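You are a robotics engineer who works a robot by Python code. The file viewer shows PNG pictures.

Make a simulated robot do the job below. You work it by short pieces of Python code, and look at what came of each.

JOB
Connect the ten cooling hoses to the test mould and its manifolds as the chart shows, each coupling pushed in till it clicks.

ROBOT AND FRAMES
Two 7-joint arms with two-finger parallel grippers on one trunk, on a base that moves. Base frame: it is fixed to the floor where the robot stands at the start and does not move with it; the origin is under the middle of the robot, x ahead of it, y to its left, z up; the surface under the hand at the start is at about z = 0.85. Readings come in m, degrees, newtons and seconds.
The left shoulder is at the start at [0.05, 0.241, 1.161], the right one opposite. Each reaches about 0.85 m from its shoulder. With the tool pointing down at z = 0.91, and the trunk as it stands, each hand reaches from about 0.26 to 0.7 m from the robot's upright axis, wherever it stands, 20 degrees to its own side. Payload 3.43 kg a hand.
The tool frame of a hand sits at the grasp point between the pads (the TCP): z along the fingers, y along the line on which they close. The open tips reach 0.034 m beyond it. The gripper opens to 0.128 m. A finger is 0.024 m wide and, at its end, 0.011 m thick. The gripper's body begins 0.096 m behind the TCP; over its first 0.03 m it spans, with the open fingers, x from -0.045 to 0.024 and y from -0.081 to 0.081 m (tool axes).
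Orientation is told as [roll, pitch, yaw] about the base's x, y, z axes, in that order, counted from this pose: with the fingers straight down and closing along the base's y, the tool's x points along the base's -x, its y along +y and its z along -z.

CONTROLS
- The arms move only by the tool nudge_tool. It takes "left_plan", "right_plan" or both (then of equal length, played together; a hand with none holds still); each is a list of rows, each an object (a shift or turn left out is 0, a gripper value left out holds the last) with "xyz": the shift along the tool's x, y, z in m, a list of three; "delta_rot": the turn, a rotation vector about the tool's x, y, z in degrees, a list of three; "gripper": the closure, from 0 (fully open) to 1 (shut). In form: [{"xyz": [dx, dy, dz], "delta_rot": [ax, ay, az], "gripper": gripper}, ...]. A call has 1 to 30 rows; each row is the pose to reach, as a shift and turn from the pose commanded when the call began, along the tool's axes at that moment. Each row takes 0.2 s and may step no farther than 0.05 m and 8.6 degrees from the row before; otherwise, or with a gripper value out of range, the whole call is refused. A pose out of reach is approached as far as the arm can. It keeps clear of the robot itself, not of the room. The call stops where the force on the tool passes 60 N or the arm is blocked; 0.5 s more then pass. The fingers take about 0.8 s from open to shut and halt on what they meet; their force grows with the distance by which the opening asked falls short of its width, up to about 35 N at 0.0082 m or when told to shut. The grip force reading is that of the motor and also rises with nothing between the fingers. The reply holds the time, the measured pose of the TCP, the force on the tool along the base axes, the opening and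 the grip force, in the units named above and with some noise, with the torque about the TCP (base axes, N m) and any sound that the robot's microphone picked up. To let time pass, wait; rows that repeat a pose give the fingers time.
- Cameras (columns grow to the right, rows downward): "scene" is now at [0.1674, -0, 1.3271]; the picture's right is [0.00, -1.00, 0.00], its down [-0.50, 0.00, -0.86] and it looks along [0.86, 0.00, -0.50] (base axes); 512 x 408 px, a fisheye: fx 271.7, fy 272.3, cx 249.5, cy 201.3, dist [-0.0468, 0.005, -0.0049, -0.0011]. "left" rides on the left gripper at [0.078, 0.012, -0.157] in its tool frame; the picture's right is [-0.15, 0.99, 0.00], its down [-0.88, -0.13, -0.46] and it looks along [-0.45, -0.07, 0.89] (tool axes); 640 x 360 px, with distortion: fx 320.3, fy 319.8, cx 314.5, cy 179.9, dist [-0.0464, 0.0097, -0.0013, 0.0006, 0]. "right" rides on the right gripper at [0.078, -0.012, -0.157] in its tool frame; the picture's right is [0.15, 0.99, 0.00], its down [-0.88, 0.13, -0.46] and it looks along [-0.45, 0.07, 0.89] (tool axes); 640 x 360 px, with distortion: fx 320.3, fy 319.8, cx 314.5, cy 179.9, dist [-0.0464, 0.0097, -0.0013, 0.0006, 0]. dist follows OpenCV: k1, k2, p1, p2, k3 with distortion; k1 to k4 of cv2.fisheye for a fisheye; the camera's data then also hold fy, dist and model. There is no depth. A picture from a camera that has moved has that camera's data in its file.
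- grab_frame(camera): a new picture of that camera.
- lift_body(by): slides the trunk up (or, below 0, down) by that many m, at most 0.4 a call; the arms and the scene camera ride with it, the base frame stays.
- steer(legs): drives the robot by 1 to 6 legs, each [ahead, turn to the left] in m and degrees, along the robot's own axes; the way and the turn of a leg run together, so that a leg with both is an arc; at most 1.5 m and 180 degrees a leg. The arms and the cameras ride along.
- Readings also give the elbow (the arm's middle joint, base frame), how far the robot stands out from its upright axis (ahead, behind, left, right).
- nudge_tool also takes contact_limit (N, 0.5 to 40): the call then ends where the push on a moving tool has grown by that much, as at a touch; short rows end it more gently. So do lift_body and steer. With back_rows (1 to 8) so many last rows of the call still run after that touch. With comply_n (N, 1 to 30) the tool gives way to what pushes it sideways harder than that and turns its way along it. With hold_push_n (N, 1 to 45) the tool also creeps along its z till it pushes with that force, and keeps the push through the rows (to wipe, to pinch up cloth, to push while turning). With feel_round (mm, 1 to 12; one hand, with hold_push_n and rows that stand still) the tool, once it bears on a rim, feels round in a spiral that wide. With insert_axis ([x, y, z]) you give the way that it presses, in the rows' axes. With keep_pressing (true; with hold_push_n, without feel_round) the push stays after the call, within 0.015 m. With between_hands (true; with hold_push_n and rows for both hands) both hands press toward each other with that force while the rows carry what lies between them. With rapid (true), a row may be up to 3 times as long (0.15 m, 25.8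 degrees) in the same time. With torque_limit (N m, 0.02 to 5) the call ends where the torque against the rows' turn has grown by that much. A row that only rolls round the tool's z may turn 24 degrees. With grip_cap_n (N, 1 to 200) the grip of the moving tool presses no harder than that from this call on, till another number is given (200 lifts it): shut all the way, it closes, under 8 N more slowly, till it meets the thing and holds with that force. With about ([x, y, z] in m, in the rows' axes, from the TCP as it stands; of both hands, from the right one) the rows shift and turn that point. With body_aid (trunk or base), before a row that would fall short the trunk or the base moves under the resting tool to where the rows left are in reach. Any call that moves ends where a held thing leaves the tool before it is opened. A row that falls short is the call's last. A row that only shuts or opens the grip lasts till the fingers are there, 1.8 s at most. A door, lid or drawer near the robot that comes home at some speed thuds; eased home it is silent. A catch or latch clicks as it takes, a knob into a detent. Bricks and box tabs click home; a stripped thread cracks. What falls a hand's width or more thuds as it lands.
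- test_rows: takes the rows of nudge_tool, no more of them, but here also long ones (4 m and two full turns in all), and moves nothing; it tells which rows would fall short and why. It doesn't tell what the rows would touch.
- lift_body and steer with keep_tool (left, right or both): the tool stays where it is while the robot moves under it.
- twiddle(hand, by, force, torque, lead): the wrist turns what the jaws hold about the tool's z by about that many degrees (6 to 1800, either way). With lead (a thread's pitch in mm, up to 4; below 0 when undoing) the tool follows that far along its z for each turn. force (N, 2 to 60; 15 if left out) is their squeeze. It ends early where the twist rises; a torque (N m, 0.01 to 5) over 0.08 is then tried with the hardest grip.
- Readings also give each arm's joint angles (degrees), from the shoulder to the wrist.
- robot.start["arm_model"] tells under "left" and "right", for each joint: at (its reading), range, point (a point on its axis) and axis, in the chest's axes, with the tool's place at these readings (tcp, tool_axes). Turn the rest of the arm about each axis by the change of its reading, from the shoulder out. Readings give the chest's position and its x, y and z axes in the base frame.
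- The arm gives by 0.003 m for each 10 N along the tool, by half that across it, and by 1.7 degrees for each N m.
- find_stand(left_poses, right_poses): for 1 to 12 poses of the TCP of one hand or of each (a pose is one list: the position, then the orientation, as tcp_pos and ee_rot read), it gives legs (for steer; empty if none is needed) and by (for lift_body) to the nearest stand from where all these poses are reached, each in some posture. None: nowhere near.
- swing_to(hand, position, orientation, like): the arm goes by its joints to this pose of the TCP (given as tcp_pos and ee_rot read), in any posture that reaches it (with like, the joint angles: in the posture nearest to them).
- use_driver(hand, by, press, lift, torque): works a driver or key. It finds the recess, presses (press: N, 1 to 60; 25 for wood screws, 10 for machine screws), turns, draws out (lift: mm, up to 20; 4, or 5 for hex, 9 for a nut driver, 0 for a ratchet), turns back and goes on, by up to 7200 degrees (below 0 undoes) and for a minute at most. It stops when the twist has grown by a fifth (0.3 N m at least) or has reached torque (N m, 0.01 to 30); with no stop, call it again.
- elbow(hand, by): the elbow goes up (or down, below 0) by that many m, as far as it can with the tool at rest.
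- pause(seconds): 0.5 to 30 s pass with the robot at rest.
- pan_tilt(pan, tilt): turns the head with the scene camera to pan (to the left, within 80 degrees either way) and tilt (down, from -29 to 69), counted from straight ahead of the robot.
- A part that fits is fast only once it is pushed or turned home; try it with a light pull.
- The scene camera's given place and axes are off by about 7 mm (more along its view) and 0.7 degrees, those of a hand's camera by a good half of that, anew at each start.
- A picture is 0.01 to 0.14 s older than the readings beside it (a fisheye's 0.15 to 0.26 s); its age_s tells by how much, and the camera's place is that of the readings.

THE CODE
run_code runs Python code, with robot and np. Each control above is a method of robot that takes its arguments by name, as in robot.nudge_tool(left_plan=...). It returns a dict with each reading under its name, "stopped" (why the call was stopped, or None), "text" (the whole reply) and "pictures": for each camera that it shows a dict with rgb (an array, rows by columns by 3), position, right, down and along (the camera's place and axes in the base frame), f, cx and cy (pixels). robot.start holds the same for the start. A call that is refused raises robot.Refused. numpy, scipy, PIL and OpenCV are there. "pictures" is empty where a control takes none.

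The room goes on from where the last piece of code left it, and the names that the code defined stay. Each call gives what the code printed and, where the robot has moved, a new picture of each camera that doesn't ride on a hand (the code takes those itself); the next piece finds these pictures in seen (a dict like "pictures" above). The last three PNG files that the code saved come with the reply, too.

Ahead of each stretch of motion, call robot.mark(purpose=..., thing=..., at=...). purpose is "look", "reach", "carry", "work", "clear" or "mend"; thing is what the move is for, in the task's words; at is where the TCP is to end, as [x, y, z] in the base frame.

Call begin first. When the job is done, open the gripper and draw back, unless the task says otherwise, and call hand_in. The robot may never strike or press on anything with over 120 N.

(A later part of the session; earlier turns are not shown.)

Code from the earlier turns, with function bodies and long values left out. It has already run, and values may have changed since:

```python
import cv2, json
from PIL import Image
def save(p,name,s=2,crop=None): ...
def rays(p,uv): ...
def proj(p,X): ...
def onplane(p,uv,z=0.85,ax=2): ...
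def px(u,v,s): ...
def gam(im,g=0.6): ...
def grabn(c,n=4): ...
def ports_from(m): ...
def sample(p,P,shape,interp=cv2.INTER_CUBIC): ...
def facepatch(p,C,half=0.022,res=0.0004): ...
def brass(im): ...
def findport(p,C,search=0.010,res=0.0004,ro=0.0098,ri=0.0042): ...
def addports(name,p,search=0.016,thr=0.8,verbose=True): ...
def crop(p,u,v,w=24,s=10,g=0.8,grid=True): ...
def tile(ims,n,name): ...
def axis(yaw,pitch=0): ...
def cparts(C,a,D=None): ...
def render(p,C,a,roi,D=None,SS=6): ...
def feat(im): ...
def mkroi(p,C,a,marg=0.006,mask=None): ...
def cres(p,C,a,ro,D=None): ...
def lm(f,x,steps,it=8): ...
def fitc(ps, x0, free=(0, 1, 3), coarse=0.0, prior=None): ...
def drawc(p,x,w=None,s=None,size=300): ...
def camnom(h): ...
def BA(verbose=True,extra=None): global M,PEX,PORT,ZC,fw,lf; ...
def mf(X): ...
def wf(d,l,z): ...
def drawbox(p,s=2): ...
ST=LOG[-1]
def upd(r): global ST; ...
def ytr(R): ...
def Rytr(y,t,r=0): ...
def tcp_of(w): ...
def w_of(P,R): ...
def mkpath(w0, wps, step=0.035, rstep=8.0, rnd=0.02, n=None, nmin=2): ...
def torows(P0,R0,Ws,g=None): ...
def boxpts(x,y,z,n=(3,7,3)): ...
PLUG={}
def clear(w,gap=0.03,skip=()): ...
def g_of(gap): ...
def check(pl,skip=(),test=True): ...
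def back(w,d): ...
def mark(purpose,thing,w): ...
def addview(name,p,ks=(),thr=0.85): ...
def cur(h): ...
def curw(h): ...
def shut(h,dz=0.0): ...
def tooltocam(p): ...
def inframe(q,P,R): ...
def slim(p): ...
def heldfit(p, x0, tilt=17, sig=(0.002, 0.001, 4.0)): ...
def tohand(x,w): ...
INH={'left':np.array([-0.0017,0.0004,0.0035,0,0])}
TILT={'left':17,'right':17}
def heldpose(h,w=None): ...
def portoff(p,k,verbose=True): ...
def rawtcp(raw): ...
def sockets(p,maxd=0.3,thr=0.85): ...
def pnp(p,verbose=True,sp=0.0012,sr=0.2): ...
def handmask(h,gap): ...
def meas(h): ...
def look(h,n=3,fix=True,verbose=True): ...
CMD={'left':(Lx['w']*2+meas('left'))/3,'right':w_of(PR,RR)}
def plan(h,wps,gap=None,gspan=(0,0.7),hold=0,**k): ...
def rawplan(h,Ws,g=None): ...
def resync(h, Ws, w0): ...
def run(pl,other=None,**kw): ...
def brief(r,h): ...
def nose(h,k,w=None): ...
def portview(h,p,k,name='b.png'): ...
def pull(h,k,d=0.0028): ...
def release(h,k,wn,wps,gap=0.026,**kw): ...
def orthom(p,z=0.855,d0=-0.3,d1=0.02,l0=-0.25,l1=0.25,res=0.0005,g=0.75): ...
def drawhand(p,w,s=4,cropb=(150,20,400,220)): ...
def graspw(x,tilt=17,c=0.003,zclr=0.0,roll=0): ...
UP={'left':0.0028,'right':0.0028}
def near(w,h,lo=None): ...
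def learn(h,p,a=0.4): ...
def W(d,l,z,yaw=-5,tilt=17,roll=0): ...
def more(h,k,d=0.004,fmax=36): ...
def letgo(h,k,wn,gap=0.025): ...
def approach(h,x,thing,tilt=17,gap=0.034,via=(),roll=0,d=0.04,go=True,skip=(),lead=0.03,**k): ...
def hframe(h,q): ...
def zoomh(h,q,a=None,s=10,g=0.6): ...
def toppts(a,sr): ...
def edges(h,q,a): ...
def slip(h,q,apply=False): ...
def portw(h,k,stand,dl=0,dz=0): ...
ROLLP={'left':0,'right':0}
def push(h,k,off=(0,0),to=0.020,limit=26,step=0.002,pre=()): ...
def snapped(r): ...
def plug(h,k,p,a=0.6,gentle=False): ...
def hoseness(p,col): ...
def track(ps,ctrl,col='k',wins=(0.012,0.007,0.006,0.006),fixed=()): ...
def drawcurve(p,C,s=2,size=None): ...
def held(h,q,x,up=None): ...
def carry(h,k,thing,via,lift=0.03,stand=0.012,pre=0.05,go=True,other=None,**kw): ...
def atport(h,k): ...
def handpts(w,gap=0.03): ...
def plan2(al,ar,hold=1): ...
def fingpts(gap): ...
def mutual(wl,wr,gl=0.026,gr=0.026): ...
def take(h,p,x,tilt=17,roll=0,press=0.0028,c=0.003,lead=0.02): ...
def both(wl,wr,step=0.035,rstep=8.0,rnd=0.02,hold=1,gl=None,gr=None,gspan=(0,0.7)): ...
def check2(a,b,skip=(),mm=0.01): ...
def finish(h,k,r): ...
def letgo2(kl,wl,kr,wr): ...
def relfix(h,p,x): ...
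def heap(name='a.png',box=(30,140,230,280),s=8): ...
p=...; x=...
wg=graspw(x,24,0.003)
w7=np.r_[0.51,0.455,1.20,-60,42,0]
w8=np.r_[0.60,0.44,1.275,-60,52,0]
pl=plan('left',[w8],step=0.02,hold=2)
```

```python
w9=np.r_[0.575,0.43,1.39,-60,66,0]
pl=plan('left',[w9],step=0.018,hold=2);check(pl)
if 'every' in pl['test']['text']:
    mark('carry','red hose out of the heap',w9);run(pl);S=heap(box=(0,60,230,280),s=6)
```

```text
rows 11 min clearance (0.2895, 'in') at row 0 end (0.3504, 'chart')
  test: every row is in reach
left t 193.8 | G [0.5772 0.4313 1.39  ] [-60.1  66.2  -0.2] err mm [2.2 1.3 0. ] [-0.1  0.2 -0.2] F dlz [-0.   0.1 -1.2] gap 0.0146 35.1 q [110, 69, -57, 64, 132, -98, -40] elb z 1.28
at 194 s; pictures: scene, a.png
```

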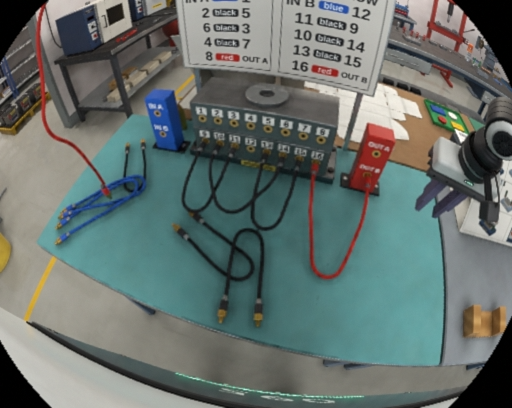

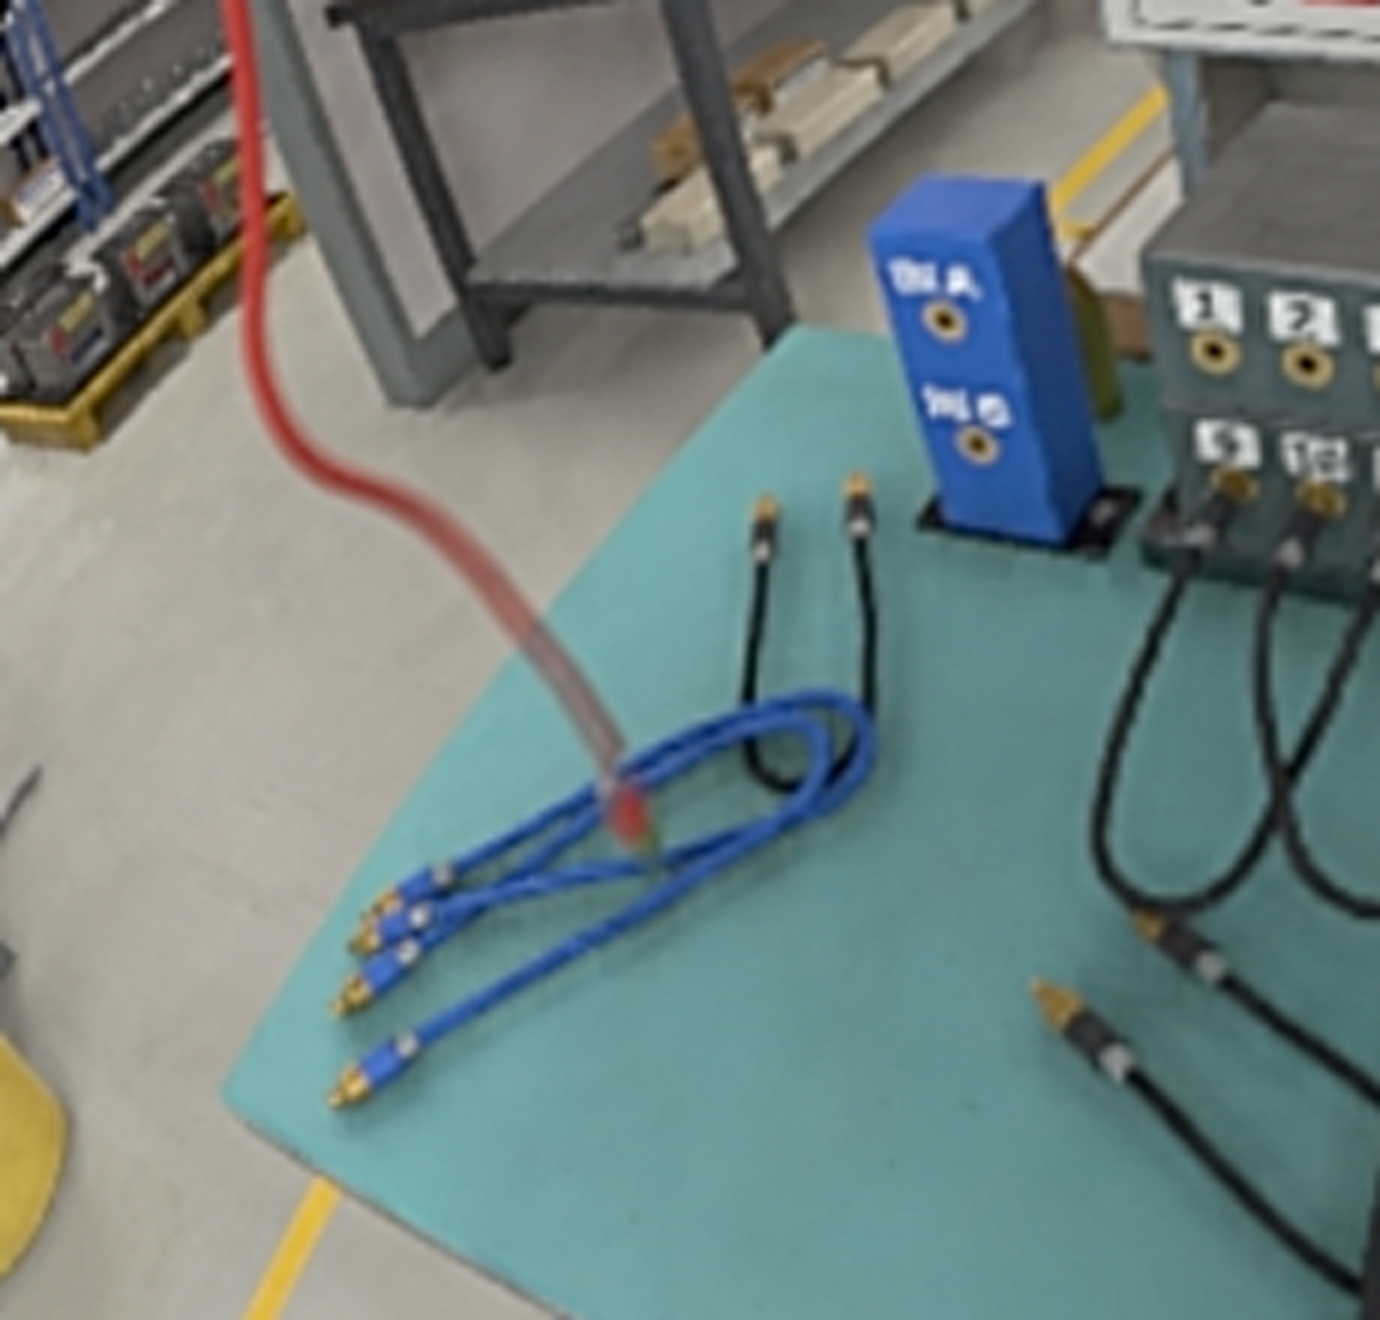

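```python
upd(robot.pause(seconds=2.0));S=look('scene',1);S_=look('scene',1)
save(gam(S['rgb'],0.8),'a.png',5,(0,0,230,280))
def redtip(S,box):
    F=hoseness(S,'r')>0.75;m=np.zeros_like(F);m[box[1]:box[3],box[0]:box[2]]=1;v,u=np.nonzero(F&m);return u,v
u,v=redtip(S,(60,150,170,240));i=np.argsort(u+2*v)[-4:];uv=(u[i].mean(),v[i].mean());print(uv)
d=rays(S,[uv])[0]
for z in(0.87,0.89,0.91,0.93,0.95): print(z,S['position']+d*(z-S['position'][2])/d[2])
print(heldpose('left'))
```

```text
(np.float64(107.0), np.float64(196.5))
0.87 [0.5705 0.4979 0.87  ]
0.89 [0.558  0.4799 0.89  ]
0.91 [0.5454 0.462  0.91  ]
0.93 [0.5328 0.444  0.93  ]
0.95 [0.5203 0.426  0.95  ]
[  0.5749   0.434    1.388  -59.8337  42.194 ]
at 198 s; pictures: scene, a.png
```

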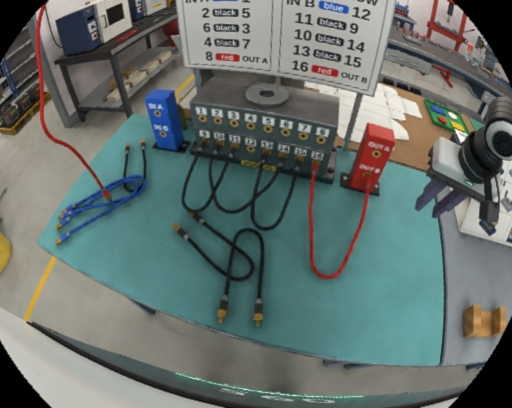

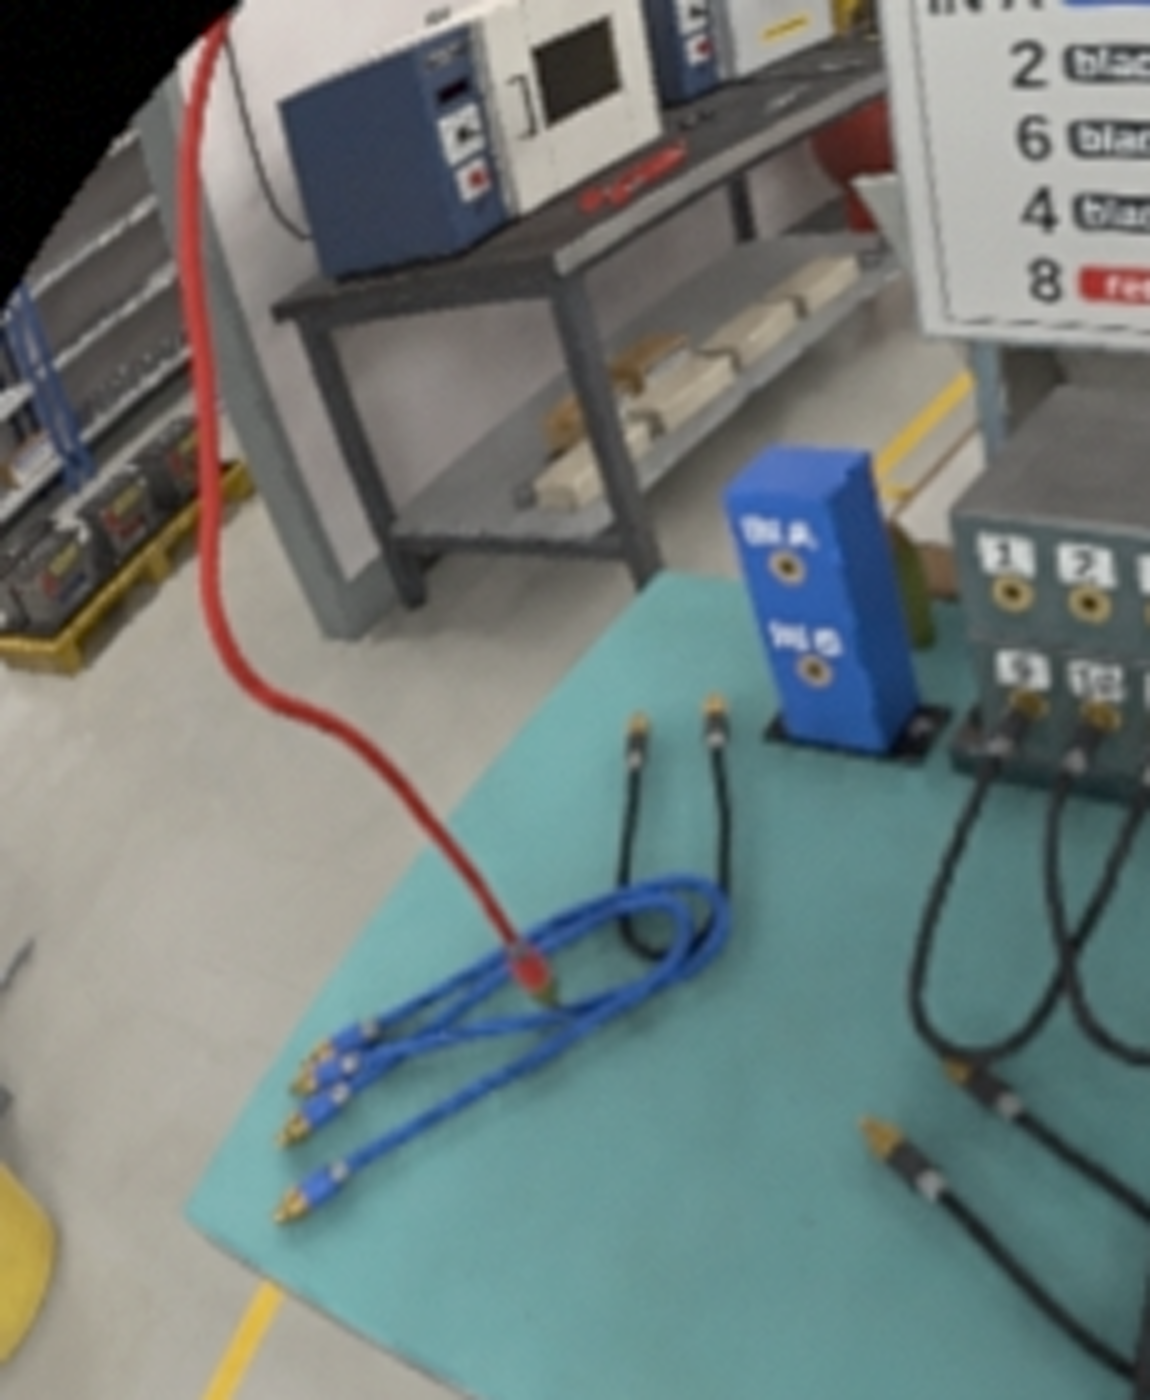

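```python
import inspect
p=look('scene',2)
save(p['rgb'],'s.png',2)
print(CMD,INH,TILT,ROLLP,UP,PLUG)
```

```text
{'left': array([  0.575,   0.43 ,   1.39 , -60.   ,  66.   ,   0.   ]), 'right': array([  0.58,  -0.22,   1.  , -15.  ,  17.  ,   0.  ])} {'left': array([-0.0043,  0.0003,  0.0016,  0.    ,  0.    ]), 'right': array([-0.0057,  0.    ,  0.0021,  0.    ,  0.    ])} {'left': 24, 'right': 17} {'left': 0, 'right': 0} {'left': 0.003, 'right': 0.0024} {15: 'left', 9: 'left', 11: 'left', 13: 'left', 10: 'left', 14: 'right', 'OB': 'right', 16: 'right'}
at 198 s; pictures: s.png
```

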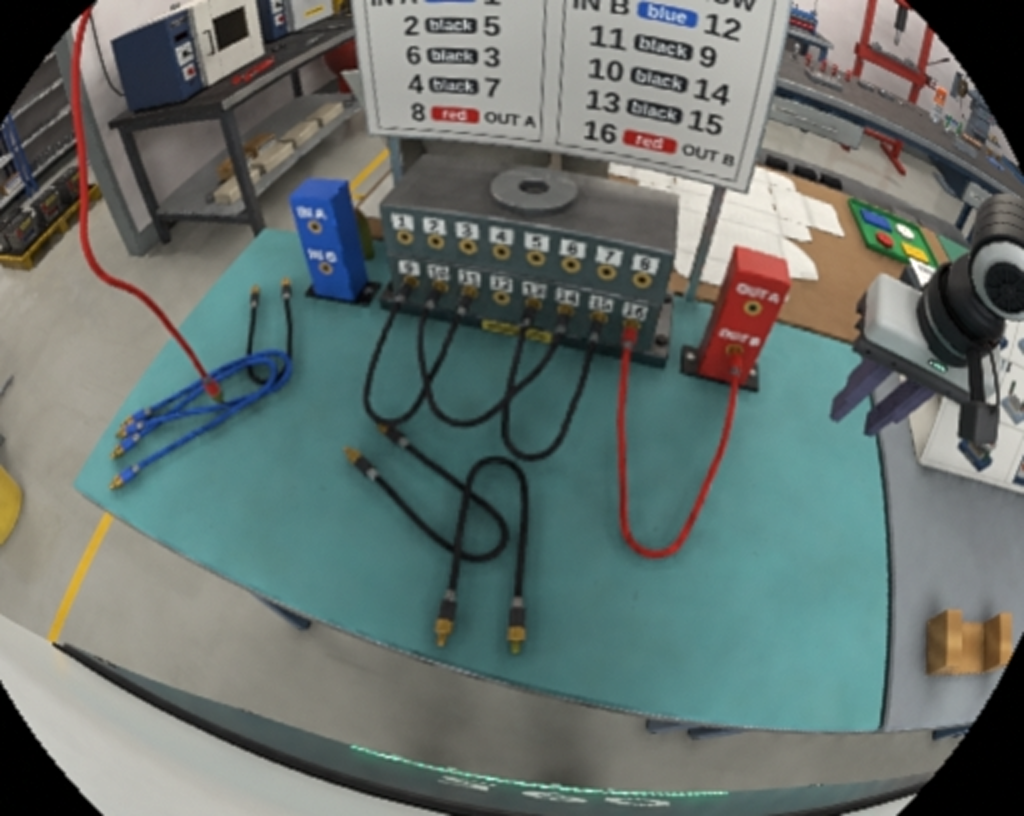

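```python
def retime(pl,n,ta):
    h=pl['h'];Ws=np.r_[[CMD[h]],pl['Ws']]
    Pt=np.array([tcp_of(w)[0] for w in Ws]);seg=np.maximum(np.linalg.norm(np.diff(Pt,axis=0),axis=1)/0.035,np.linalg.norm(np.diff(Ws[:,3:],axis=0),axis=1)/8)+1e-9
    s=np.r_[0,np.cumsum(seg)];s/=s[-1]
    t=np.linspace(0,n,n*20+1);v=np.minimum(1,np.minimum(t,n-t)/ta);u=np.cumsum(v);u=(u-u[0])/(u[-1]-u[0]);uu=u[20::20]
    q=dict(pl);q['Ws']=np.stack([np.interp(uu,s,Ws[:,i]) for i in range(6)],1);q['gaps']=np.full(n,pl['gaps'][-1]);q['g']=None;return q
print(ST['left_elbow'] if 'left_elbow' in ST else [k for k in ST])
for hd in(-60,-75):
    pl=plan('left',[[0.575,0.40,1.41,-60,66,0],[0.60,0.05,1.41,hd,66,0],[0.625,-0.225,1.405,hd,66,0]],step=0.01)
    a=retime(pl,26,7)
    pr=plan('right',[[0.56,-0.39,1.02,-25,17,0]],n=16);pr['Ws']=np.r_[pr['Ws'],[pr['Ws'][-1]]*10];pr['gaps']=np.full(26,0.03)
    print(check2(a,pr))
    # continuation
    Ws=mkpath(a['Ws'][-1],[[0.60,-0.20,1.34,hd,64,0],[0.52,-0.11,1.17,-55,45,0],portw('left',8,0.10)+[0,0,0.03,-15,0,0],portw('left',8,0.05),portw('left',8,0.012)])
    allW=np.r_[a['Ws'][::3],Ws][:30]
    print(len(Ws),robot.test_rows(left_plan=torows(a['P0'],a['R0'],allW))['text'][:500])
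print(portw('left',8,0.012))
```

```text
[0.2609, 0.5774, 1.2777]
rows 26 min clearance (0.2642, 'chart') at row 20 end (0.2703, 'chart')
rows 26 min clearance (0.1182, 'hOB') at row 0 end (0.2475, 'out')
hands apart min 0.147 at row 25, end 0.147 grip points up to 0.766 apart
  test: every row is in reach
True
19 every row is in reach
rows 26 min clearance (0.2574, 'chart') at row 25 end (0.2574, 'chart')
rows 26 min clearance (0.1182, 'hOB') at row 0 end (0.2475, 'out')
hands apart min 0.149 at row 25, end 0.149 grip points up to 0.766 apart
  test: every row is in reach
True
19 every row is in reach
[ 0.6958  0.0033  0.9848 -5.0157 24.      0.    ]
at 198 s; pictures: scene
```

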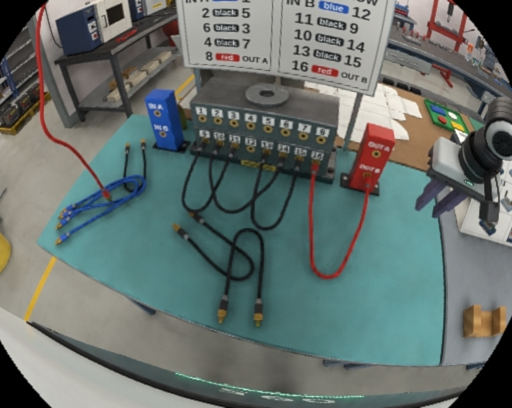

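```python
pl=plan('left',[[0.575,0.41,1.412,-60,66,0],[0.60,0.05,1.412,-60,66,0],[0.625,-0.225,1.40,-60,66,0]],step=0.01)
a=retime(pl,26,7)
print(check2(a,pr))
mark('carry','red hose for 8 - OUT A',a['Ws'][-1]);r=run(a,pr)
S=look('scene',4);q=look('right',2);l=look('left',2)
save(gam(S['rgb'],0.8),'s.png',2);save(gam(q['rgb'],0.8),'a.png',1.5)
```

```text
rows 26 min clearance (0.2633, 'chart') at row 20 end (0.269, 'chart')
rows 26 min clearance (0.1182, 'hOB') at row 0 end (0.2475, 'out')
hands apart min 0.145 at row 25, end 0.145 grip points up to 0.769 apart
  test: every row is in reach
True
left t 203.6 | G [ 0.6236 -0.225   1.4014] [-60.   66.2  -0.2] err mm [-1.4 -0.   1.4] [-0.   0.2 -0.2] F dlz [ 0.1 -0.3  0.1] gap 0.0151 34.3 q [122, -5, -78, 62, 98, -47, 19] elb z 1.39
right t 203.6 | G [ 0.5602 -0.3898  1.0207] [-25.   16.7   0.1] err mm [0.2 0.2 0.7] [-0.  -0.3  0.1] F dlz [-0.  -0.6  0.5] gap 0.0299 0.0 q [82, 82, -72, 113, 79, -91, 56] elb z 1.22
at 204 s; pictures: scene, s.png, a.png
```

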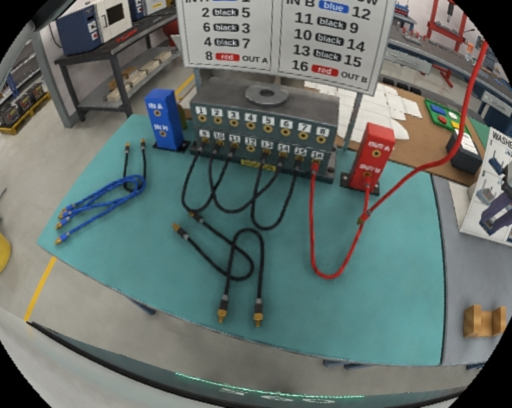

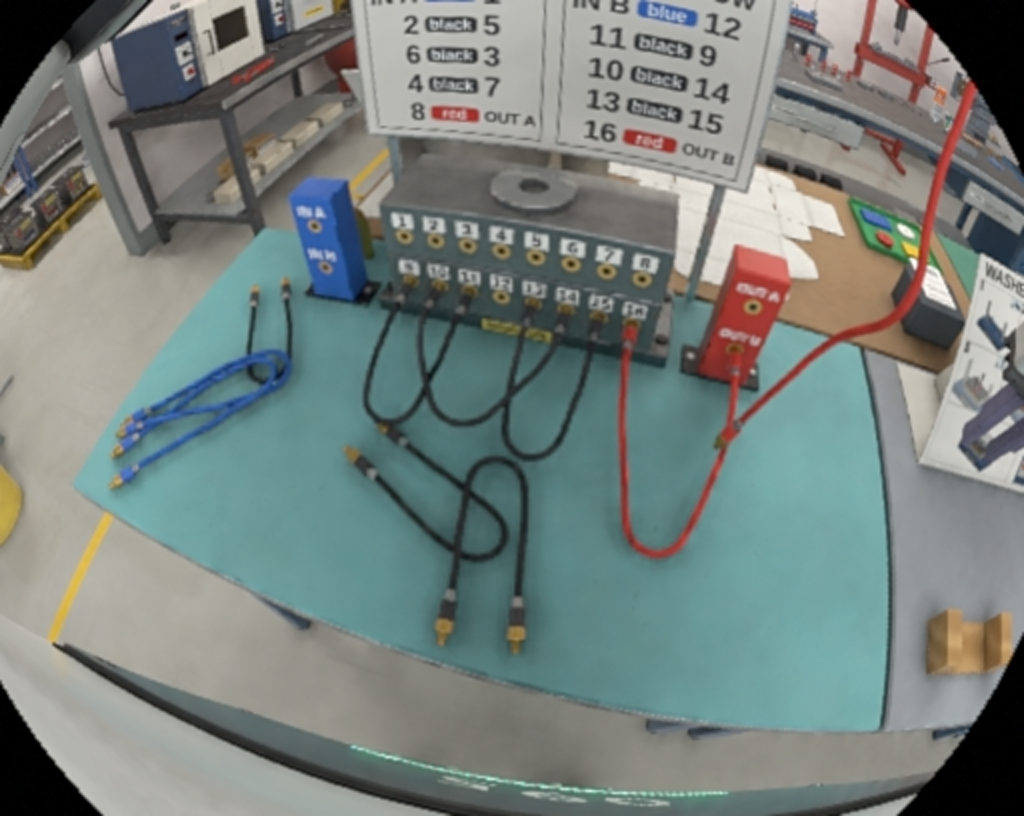

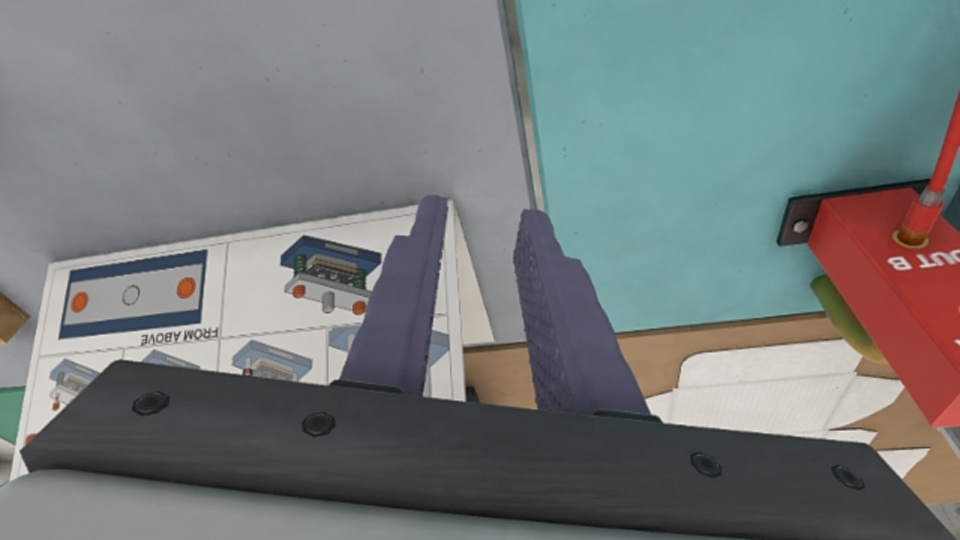

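```python
save(gam(S['rgb'],0.8),'a.png',10,(335,190,395,240));save(gam(p['rgb'],0.8),'b.png',10,(75,170,135,220))
for z in(0.87,0.89,0.91,0.93,0.95):
    A_=onplane(p,[px(213,388,2)],z)[0];B_=onplane(S,[px(729,433,2)],z+0.01)[0]
    print(z,(A_-[0.575,0.43,0]).round(3),(B_-[0.625,-0.225,0]).round(3),B_.round(3))
```

```text
0.87 [0.003 0.075 0.87 ] [0.004 0.097 0.88 ] [ 0.629 -0.128  0.88 ]
0.89 [-0.01   0.057  0.89 ] [-0.012  0.105  0.9  ] [ 0.613 -0.12   0.9  ]
0.91 [-0.022  0.039  0.91 ] [-0.027  0.113  0.92 ] [ 0.598 -0.112  0.92 ]
0.93 [-0.035  0.021  0.93 ] [-0.042  0.121  0.94 ] [ 0.583 -0.104  0.94 ]
0.95 [-0.048  0.002  0.95 ] [-0.058  0.129  0.96 ] [ 0.567 -0.096  0.96 ]
at 204 s; pictures: a.png, b.png
```

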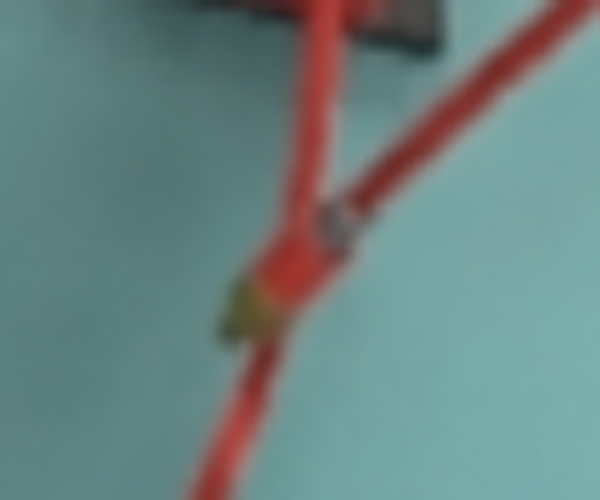

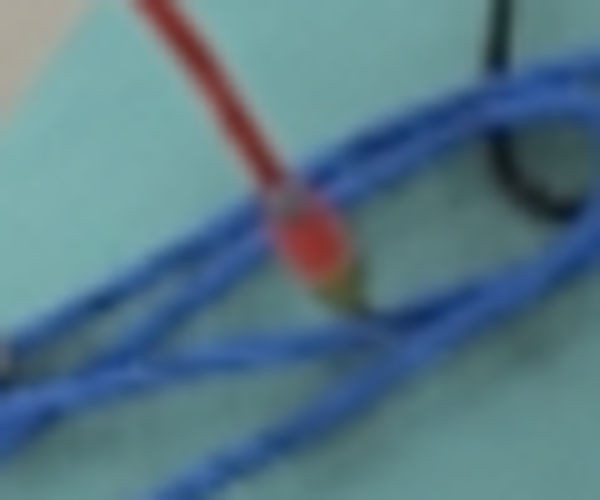

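```python
S2=look('scene',8)
def ov(P_,lines,s=3,box=None):
    im=cv2.resize(gam(P_['rgb'],0.8),None,fx=s,fy=s,interpolation=cv2.INTER_CUBIC)
    for X,col in lines:
        Q=(proj(P_,np.array(X))+0.5)*s-0.5
        cv2.polylines(im,[(Q*16).round().astype(np.int32)],False,col,1,cv2.LINE_AA,4)
        for u in Q: cv2.circle(im,tuple((u*16).round().astype(int)),32,col,-1,cv2.LINE_AA,4)
    return im if box is None else im[box[1]*s:box[3]*s,box[0]*s:box[2]*s]
zs=np.arange(0.85,1.36,0.05)
i1=ov(p,[([[0.575-0.025,0.43+0.045,z] for z in zs],(255,255,0))],3,(0,0,200,260))
i2=ov(S2,[([[0.625-0.025,-0.225+0.045,z] for z in zs],(255,255,0))],3,(312,0,512,260))
Image.fromarray(np.hstack([i1,i2])).save('a.png')
d_=np.abs(S2['rgb'].astype(int)-p['rgb'].astype(int)).sum(2).clip(0,255).astype(np.uint8);save(np.dstack([d_]*3),'b.png',4,(150,100,450,340))
print(robot.pause(seconds=0.5)['text'][:0] if False else '')
```

```text
at 204 s; pictures: a.png, b.png
```

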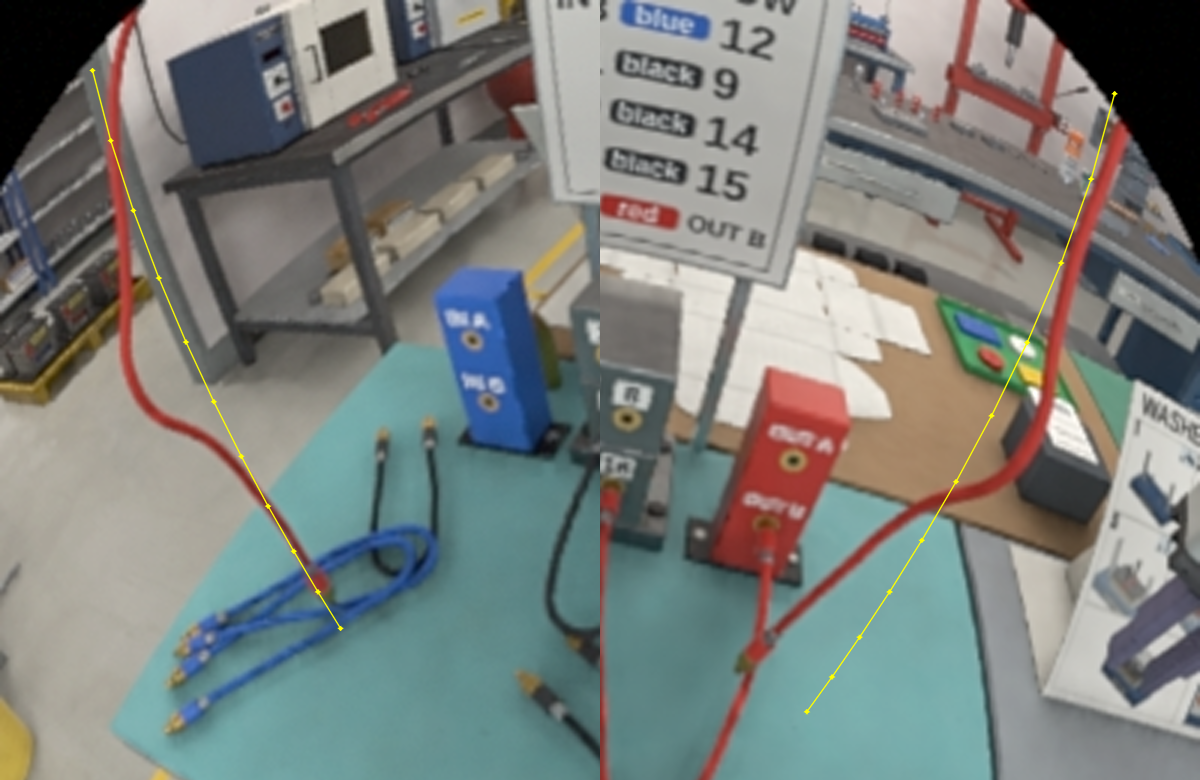

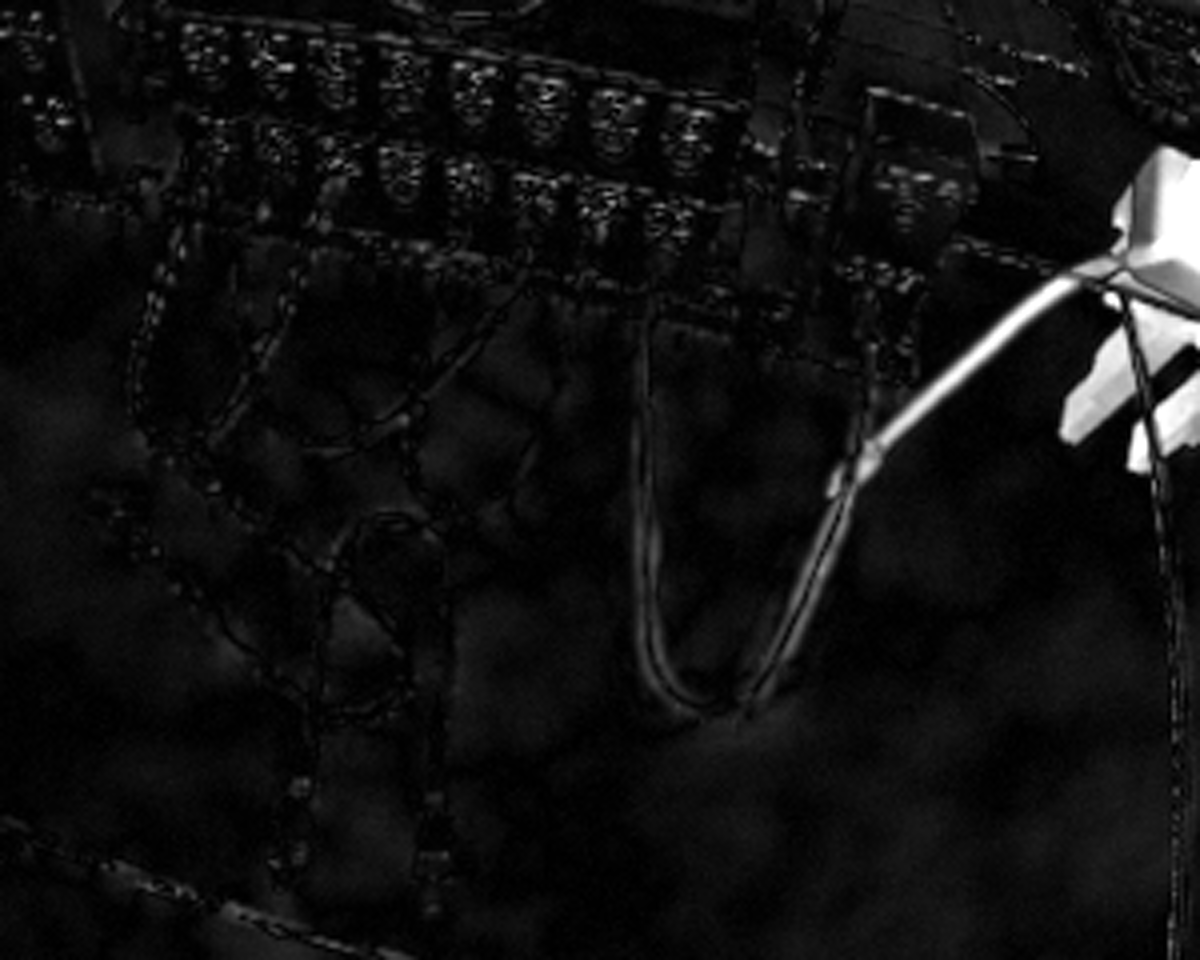

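```python
pl=plan('left',[[0.625,-0.225,1.435,-60,66,0],[0.63,-0.265,1.425,-60,66,0]],step=0.012,hold=2)
check(pl);print(mutual(pl['Ws'][-1],CMD['right']))
mark('carry','red hose for 8 - OUT A',pl['Ws'][-1]);r=run(pl)
```

```text
rows 11 min clearance (0.2694, 'chart') at row 0 end (0.2861, 'chart')
  test: left hand would fall short: row 8, 9, 10, 11 (row 8: the arm would meet the robot's body; short by 0.008 m and 0.0 degrees; no clear posture reaches the last pose from here; it does with the base 0.1 m ahead and 0.0 to the left; it does with the tool turned by [-7.0, -9.0, 10.0] degrees about the base axes; with body_aid the robot looks for a place from which the rows are in reach)
0.13753158220772985
left t 205.7 | G [ 0.6281 -0.2541  1.4291] [-60.1  66.2  -0.2] err mm [-1.9 10.9  4.1] [-0.1  0.2 -0.2] F dlz [-0.1 -0.2 -1.7] gap 0.0151 34.6 q [124, -14, -75, 47, 101, -51, 11] elb z 1.40
    ["left hand out of reach, approached as far as the arm can: row 8 (row 8: the arm would meet the robot's body; short by 0.008 m and 0.0 degrees)"]
at 206 s; pictures: scene
```

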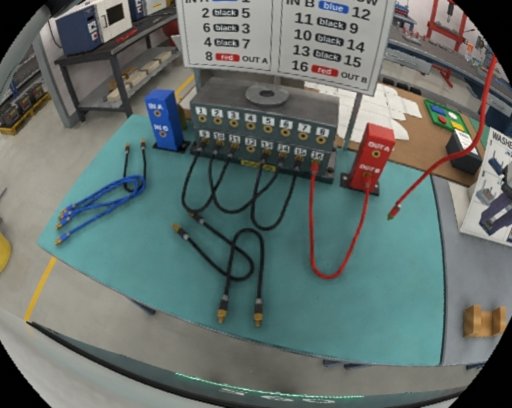

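```python
S3=look('scene',6)
i2=ov(S3,[([[0.63-0.015,-0.265+0.05,z] for z in zs],(255,255,0))],4,(280,0,512,300));Image.fromarray(i2).save('a.png')
```

```text
at 208 s; pictures: a.png
```

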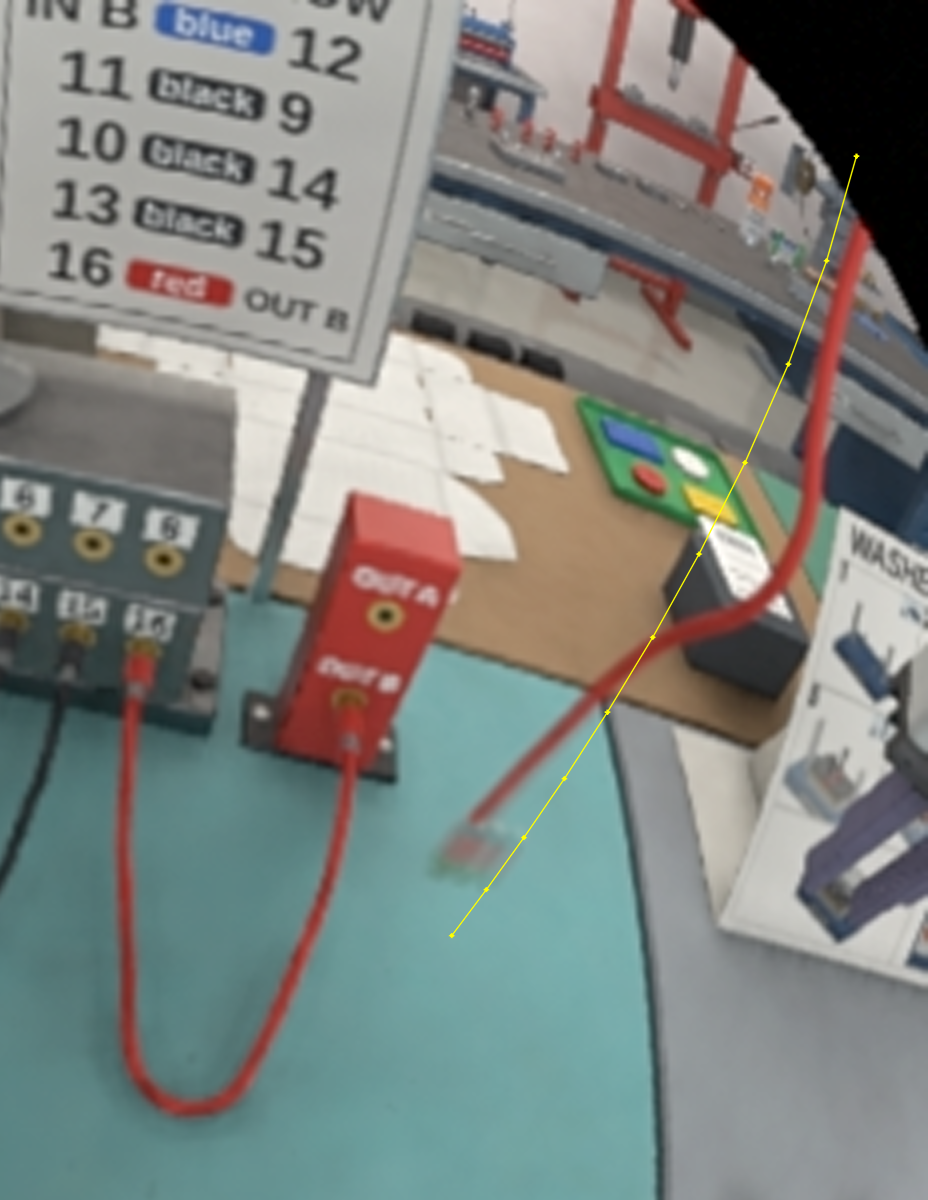

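```python
l=look('left',4);print(l['w'],meas('left'))
m_=(l['w']+meas('left'))/2;CMD['left']=np.r_[m_[:3],-60,66,0];print(CMD['left'])
for z in(0.90,0.92,0.94): print(onplane(S3,[(280+468/4,850/4)],z).round(3))
via=[[0.615,-0.24,1.385,-60,64,0],[0.545,-0.16,1.22,-56,50,0],[0.53,-0.08,1.09,-40,34,0]]
pl=carry('left',8,'red hose',via,lift=0,go=False,step=0.028)
print(min(mutual(w,CMD['right']) for w in pl['Ws']))
```

```text
[  0.6278  -0.255    1.4289 -60.0924  66.1935  -0.2261] [  0.6281  -0.2543   1.429  -60.0801  66.144   -0.1938]
[  0.628   -0.2547   1.4289 -60.      66.       0.    ]
[[ 0.64  -0.207  0.9  ]]
[[ 0.623 -0.195  0.92 ]]
[[ 0.607 -0.184  0.94 ]]
rows 25 min clearance (0.0295, 'mould') at row 23 end (0.0295, 'mould')
  test: every row is in reach
0.10992783797559329
at 212 s; pictures: scene
```

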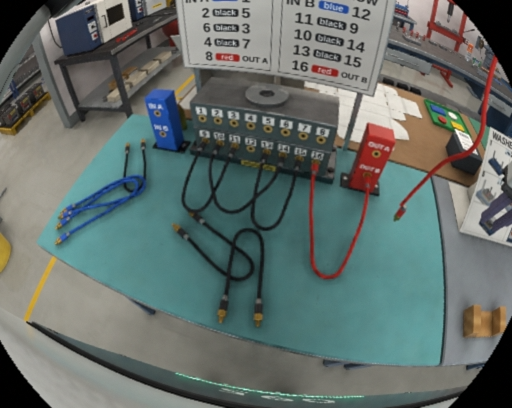

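```python
p8=carry('left',8,'red hose for 8 - OUT A',via,lift=0,step=0.028)
S=look('scene',4);save(gam(S['rgb'],0.8),'s.png',2)
```

```text
rows 25 min clearance (0.0295, 'mould') at row 23 end (0.0295, 'mould')
  test: every row is in reach
left t 221.0 | G [0.6957 0.0036 0.9821] [-5.4 24.   0.1] err mm [-0.1  0.4 -2.7] [-0.4  0.   0.1] F dlz [ 0.1  0.3 -0.8] gap 0.0151 34.5 q [107, -1, -114, 73, 91, -63, 69] elb z 1.31
pnp [3, 12, 4, 5, 6] res 0.08000000000000002 shift mm [ 0.8 -1.   0.8] [ 0.02 -0.03 -0.05] G shift [ 0.9 -1.   0.8]
   edges [133.9 149.6 174.9] model [134.  149.8 173.9] shift [-1.2 -1.3 -0.7] -> along,up mm [-0.  -0.6] pitch 0.9
   by picture: nose vs socket mm [-11.3  -0.4  -2.2] angles [-0.4  0.1  0.1]
at 221 s; pictures: scene, b.png, s.png
```

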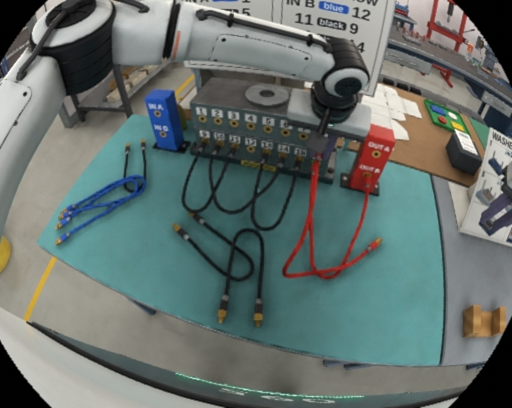

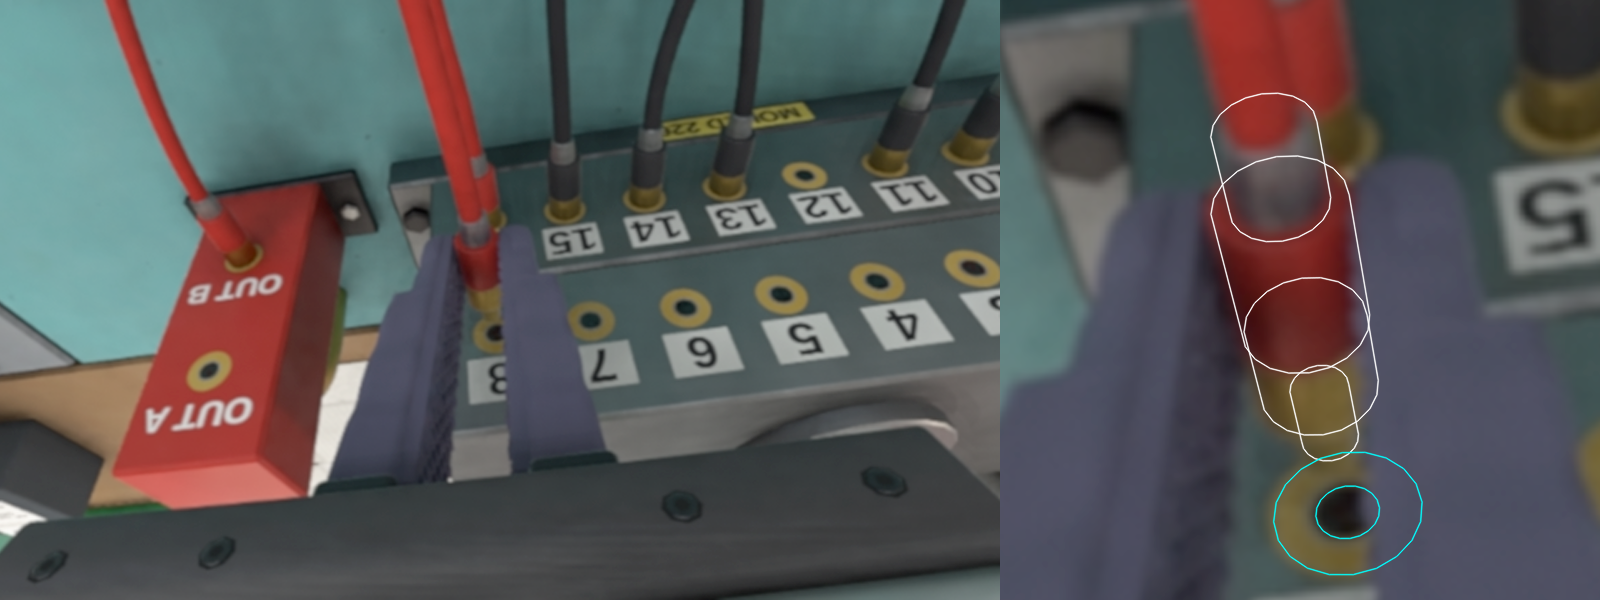

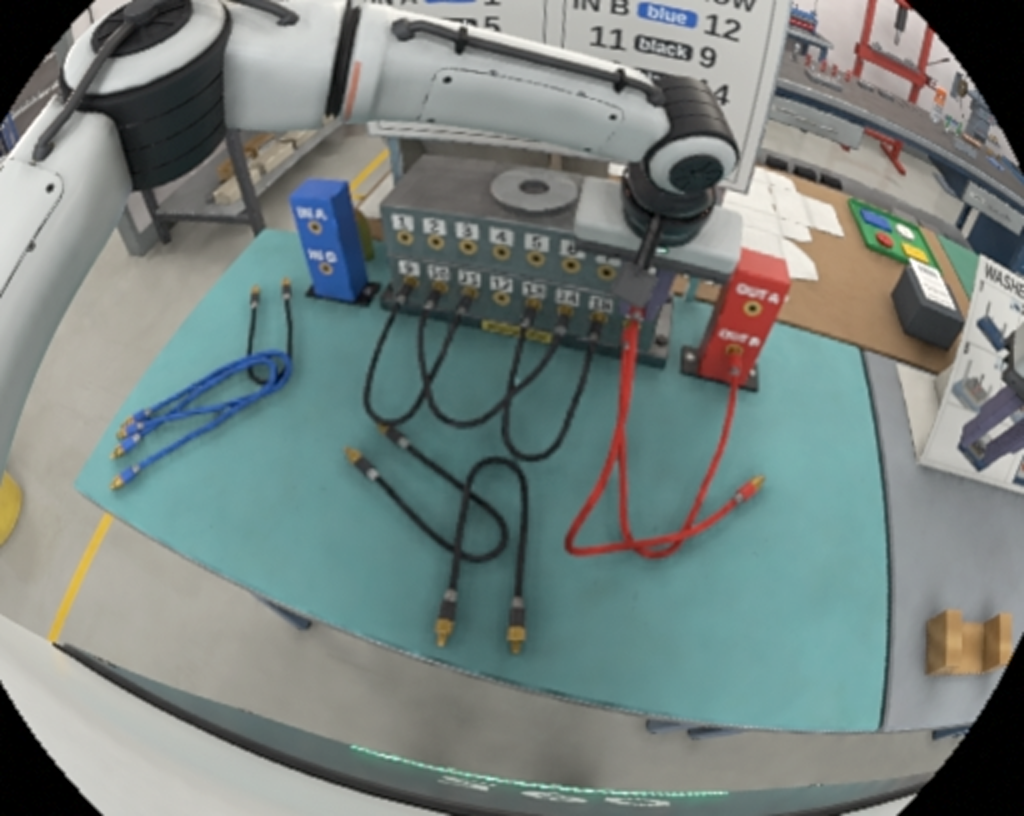

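```python
wn8=plug('left',8,p8,a=1.0)
print(wn8)
S=look('scene',4)
c_=onplane(S,[px(749,490,2),px(762,479,2),px(735,500,2)],ZC);print(c_)
```

```text
left t 224.4 | G [0.7189 0.0013 0.9849] [-4.7 22.6  0. ] err mm [-8.7  0.8  0. ] [ 0.3 -1.4  0. ] F dlz [-14.6   2.7  -0.2] gap 0.0151 34.9 q [104, -4, -112, 62, 93, -65, 62] elb z 1.29
    ['heard: snap']
   nose vs socket mm [11.3  0.2 -0.7] torque [0.07, 0.38, 0.08]
left t 225.1 | G [0.7187 0.0028 0.9835] [-4.9 23.9 -0.3] err mm [ 2.6  1.3 -1.3] [ 0.1 -0.1 -0.3] F dlz [ 6.2 -1.2 -3.2] gap 0.0151 35.1 q [106, -3, -114, 66, 93, -62, 65] elb z 1.30
   pull 6.2 N, nose [10.9  1.6 -1.4]
pnp [12, 4, 5, 6] res 0.08000000000000002 shift mm [ 0.8 -0.8  0.8] [ 0.08 -0.05 -0.02] G shift [ 0.9 -0.7  0.9]
   by picture: nose vs socket mm [11.9  0.3 -0.6] angles [ 0.1  0.  -0.3]
[ 0.7189  0.0013  0.9848 -5.0157 24.      0.    ]
[[ 0.5709 -0.1582  0.8595]
 [ 0.5877 -0.1759  0.8595]
 [ 0.5558 -0.1402  0.8595]]
at 225 s; pictures: scene, b.png
```

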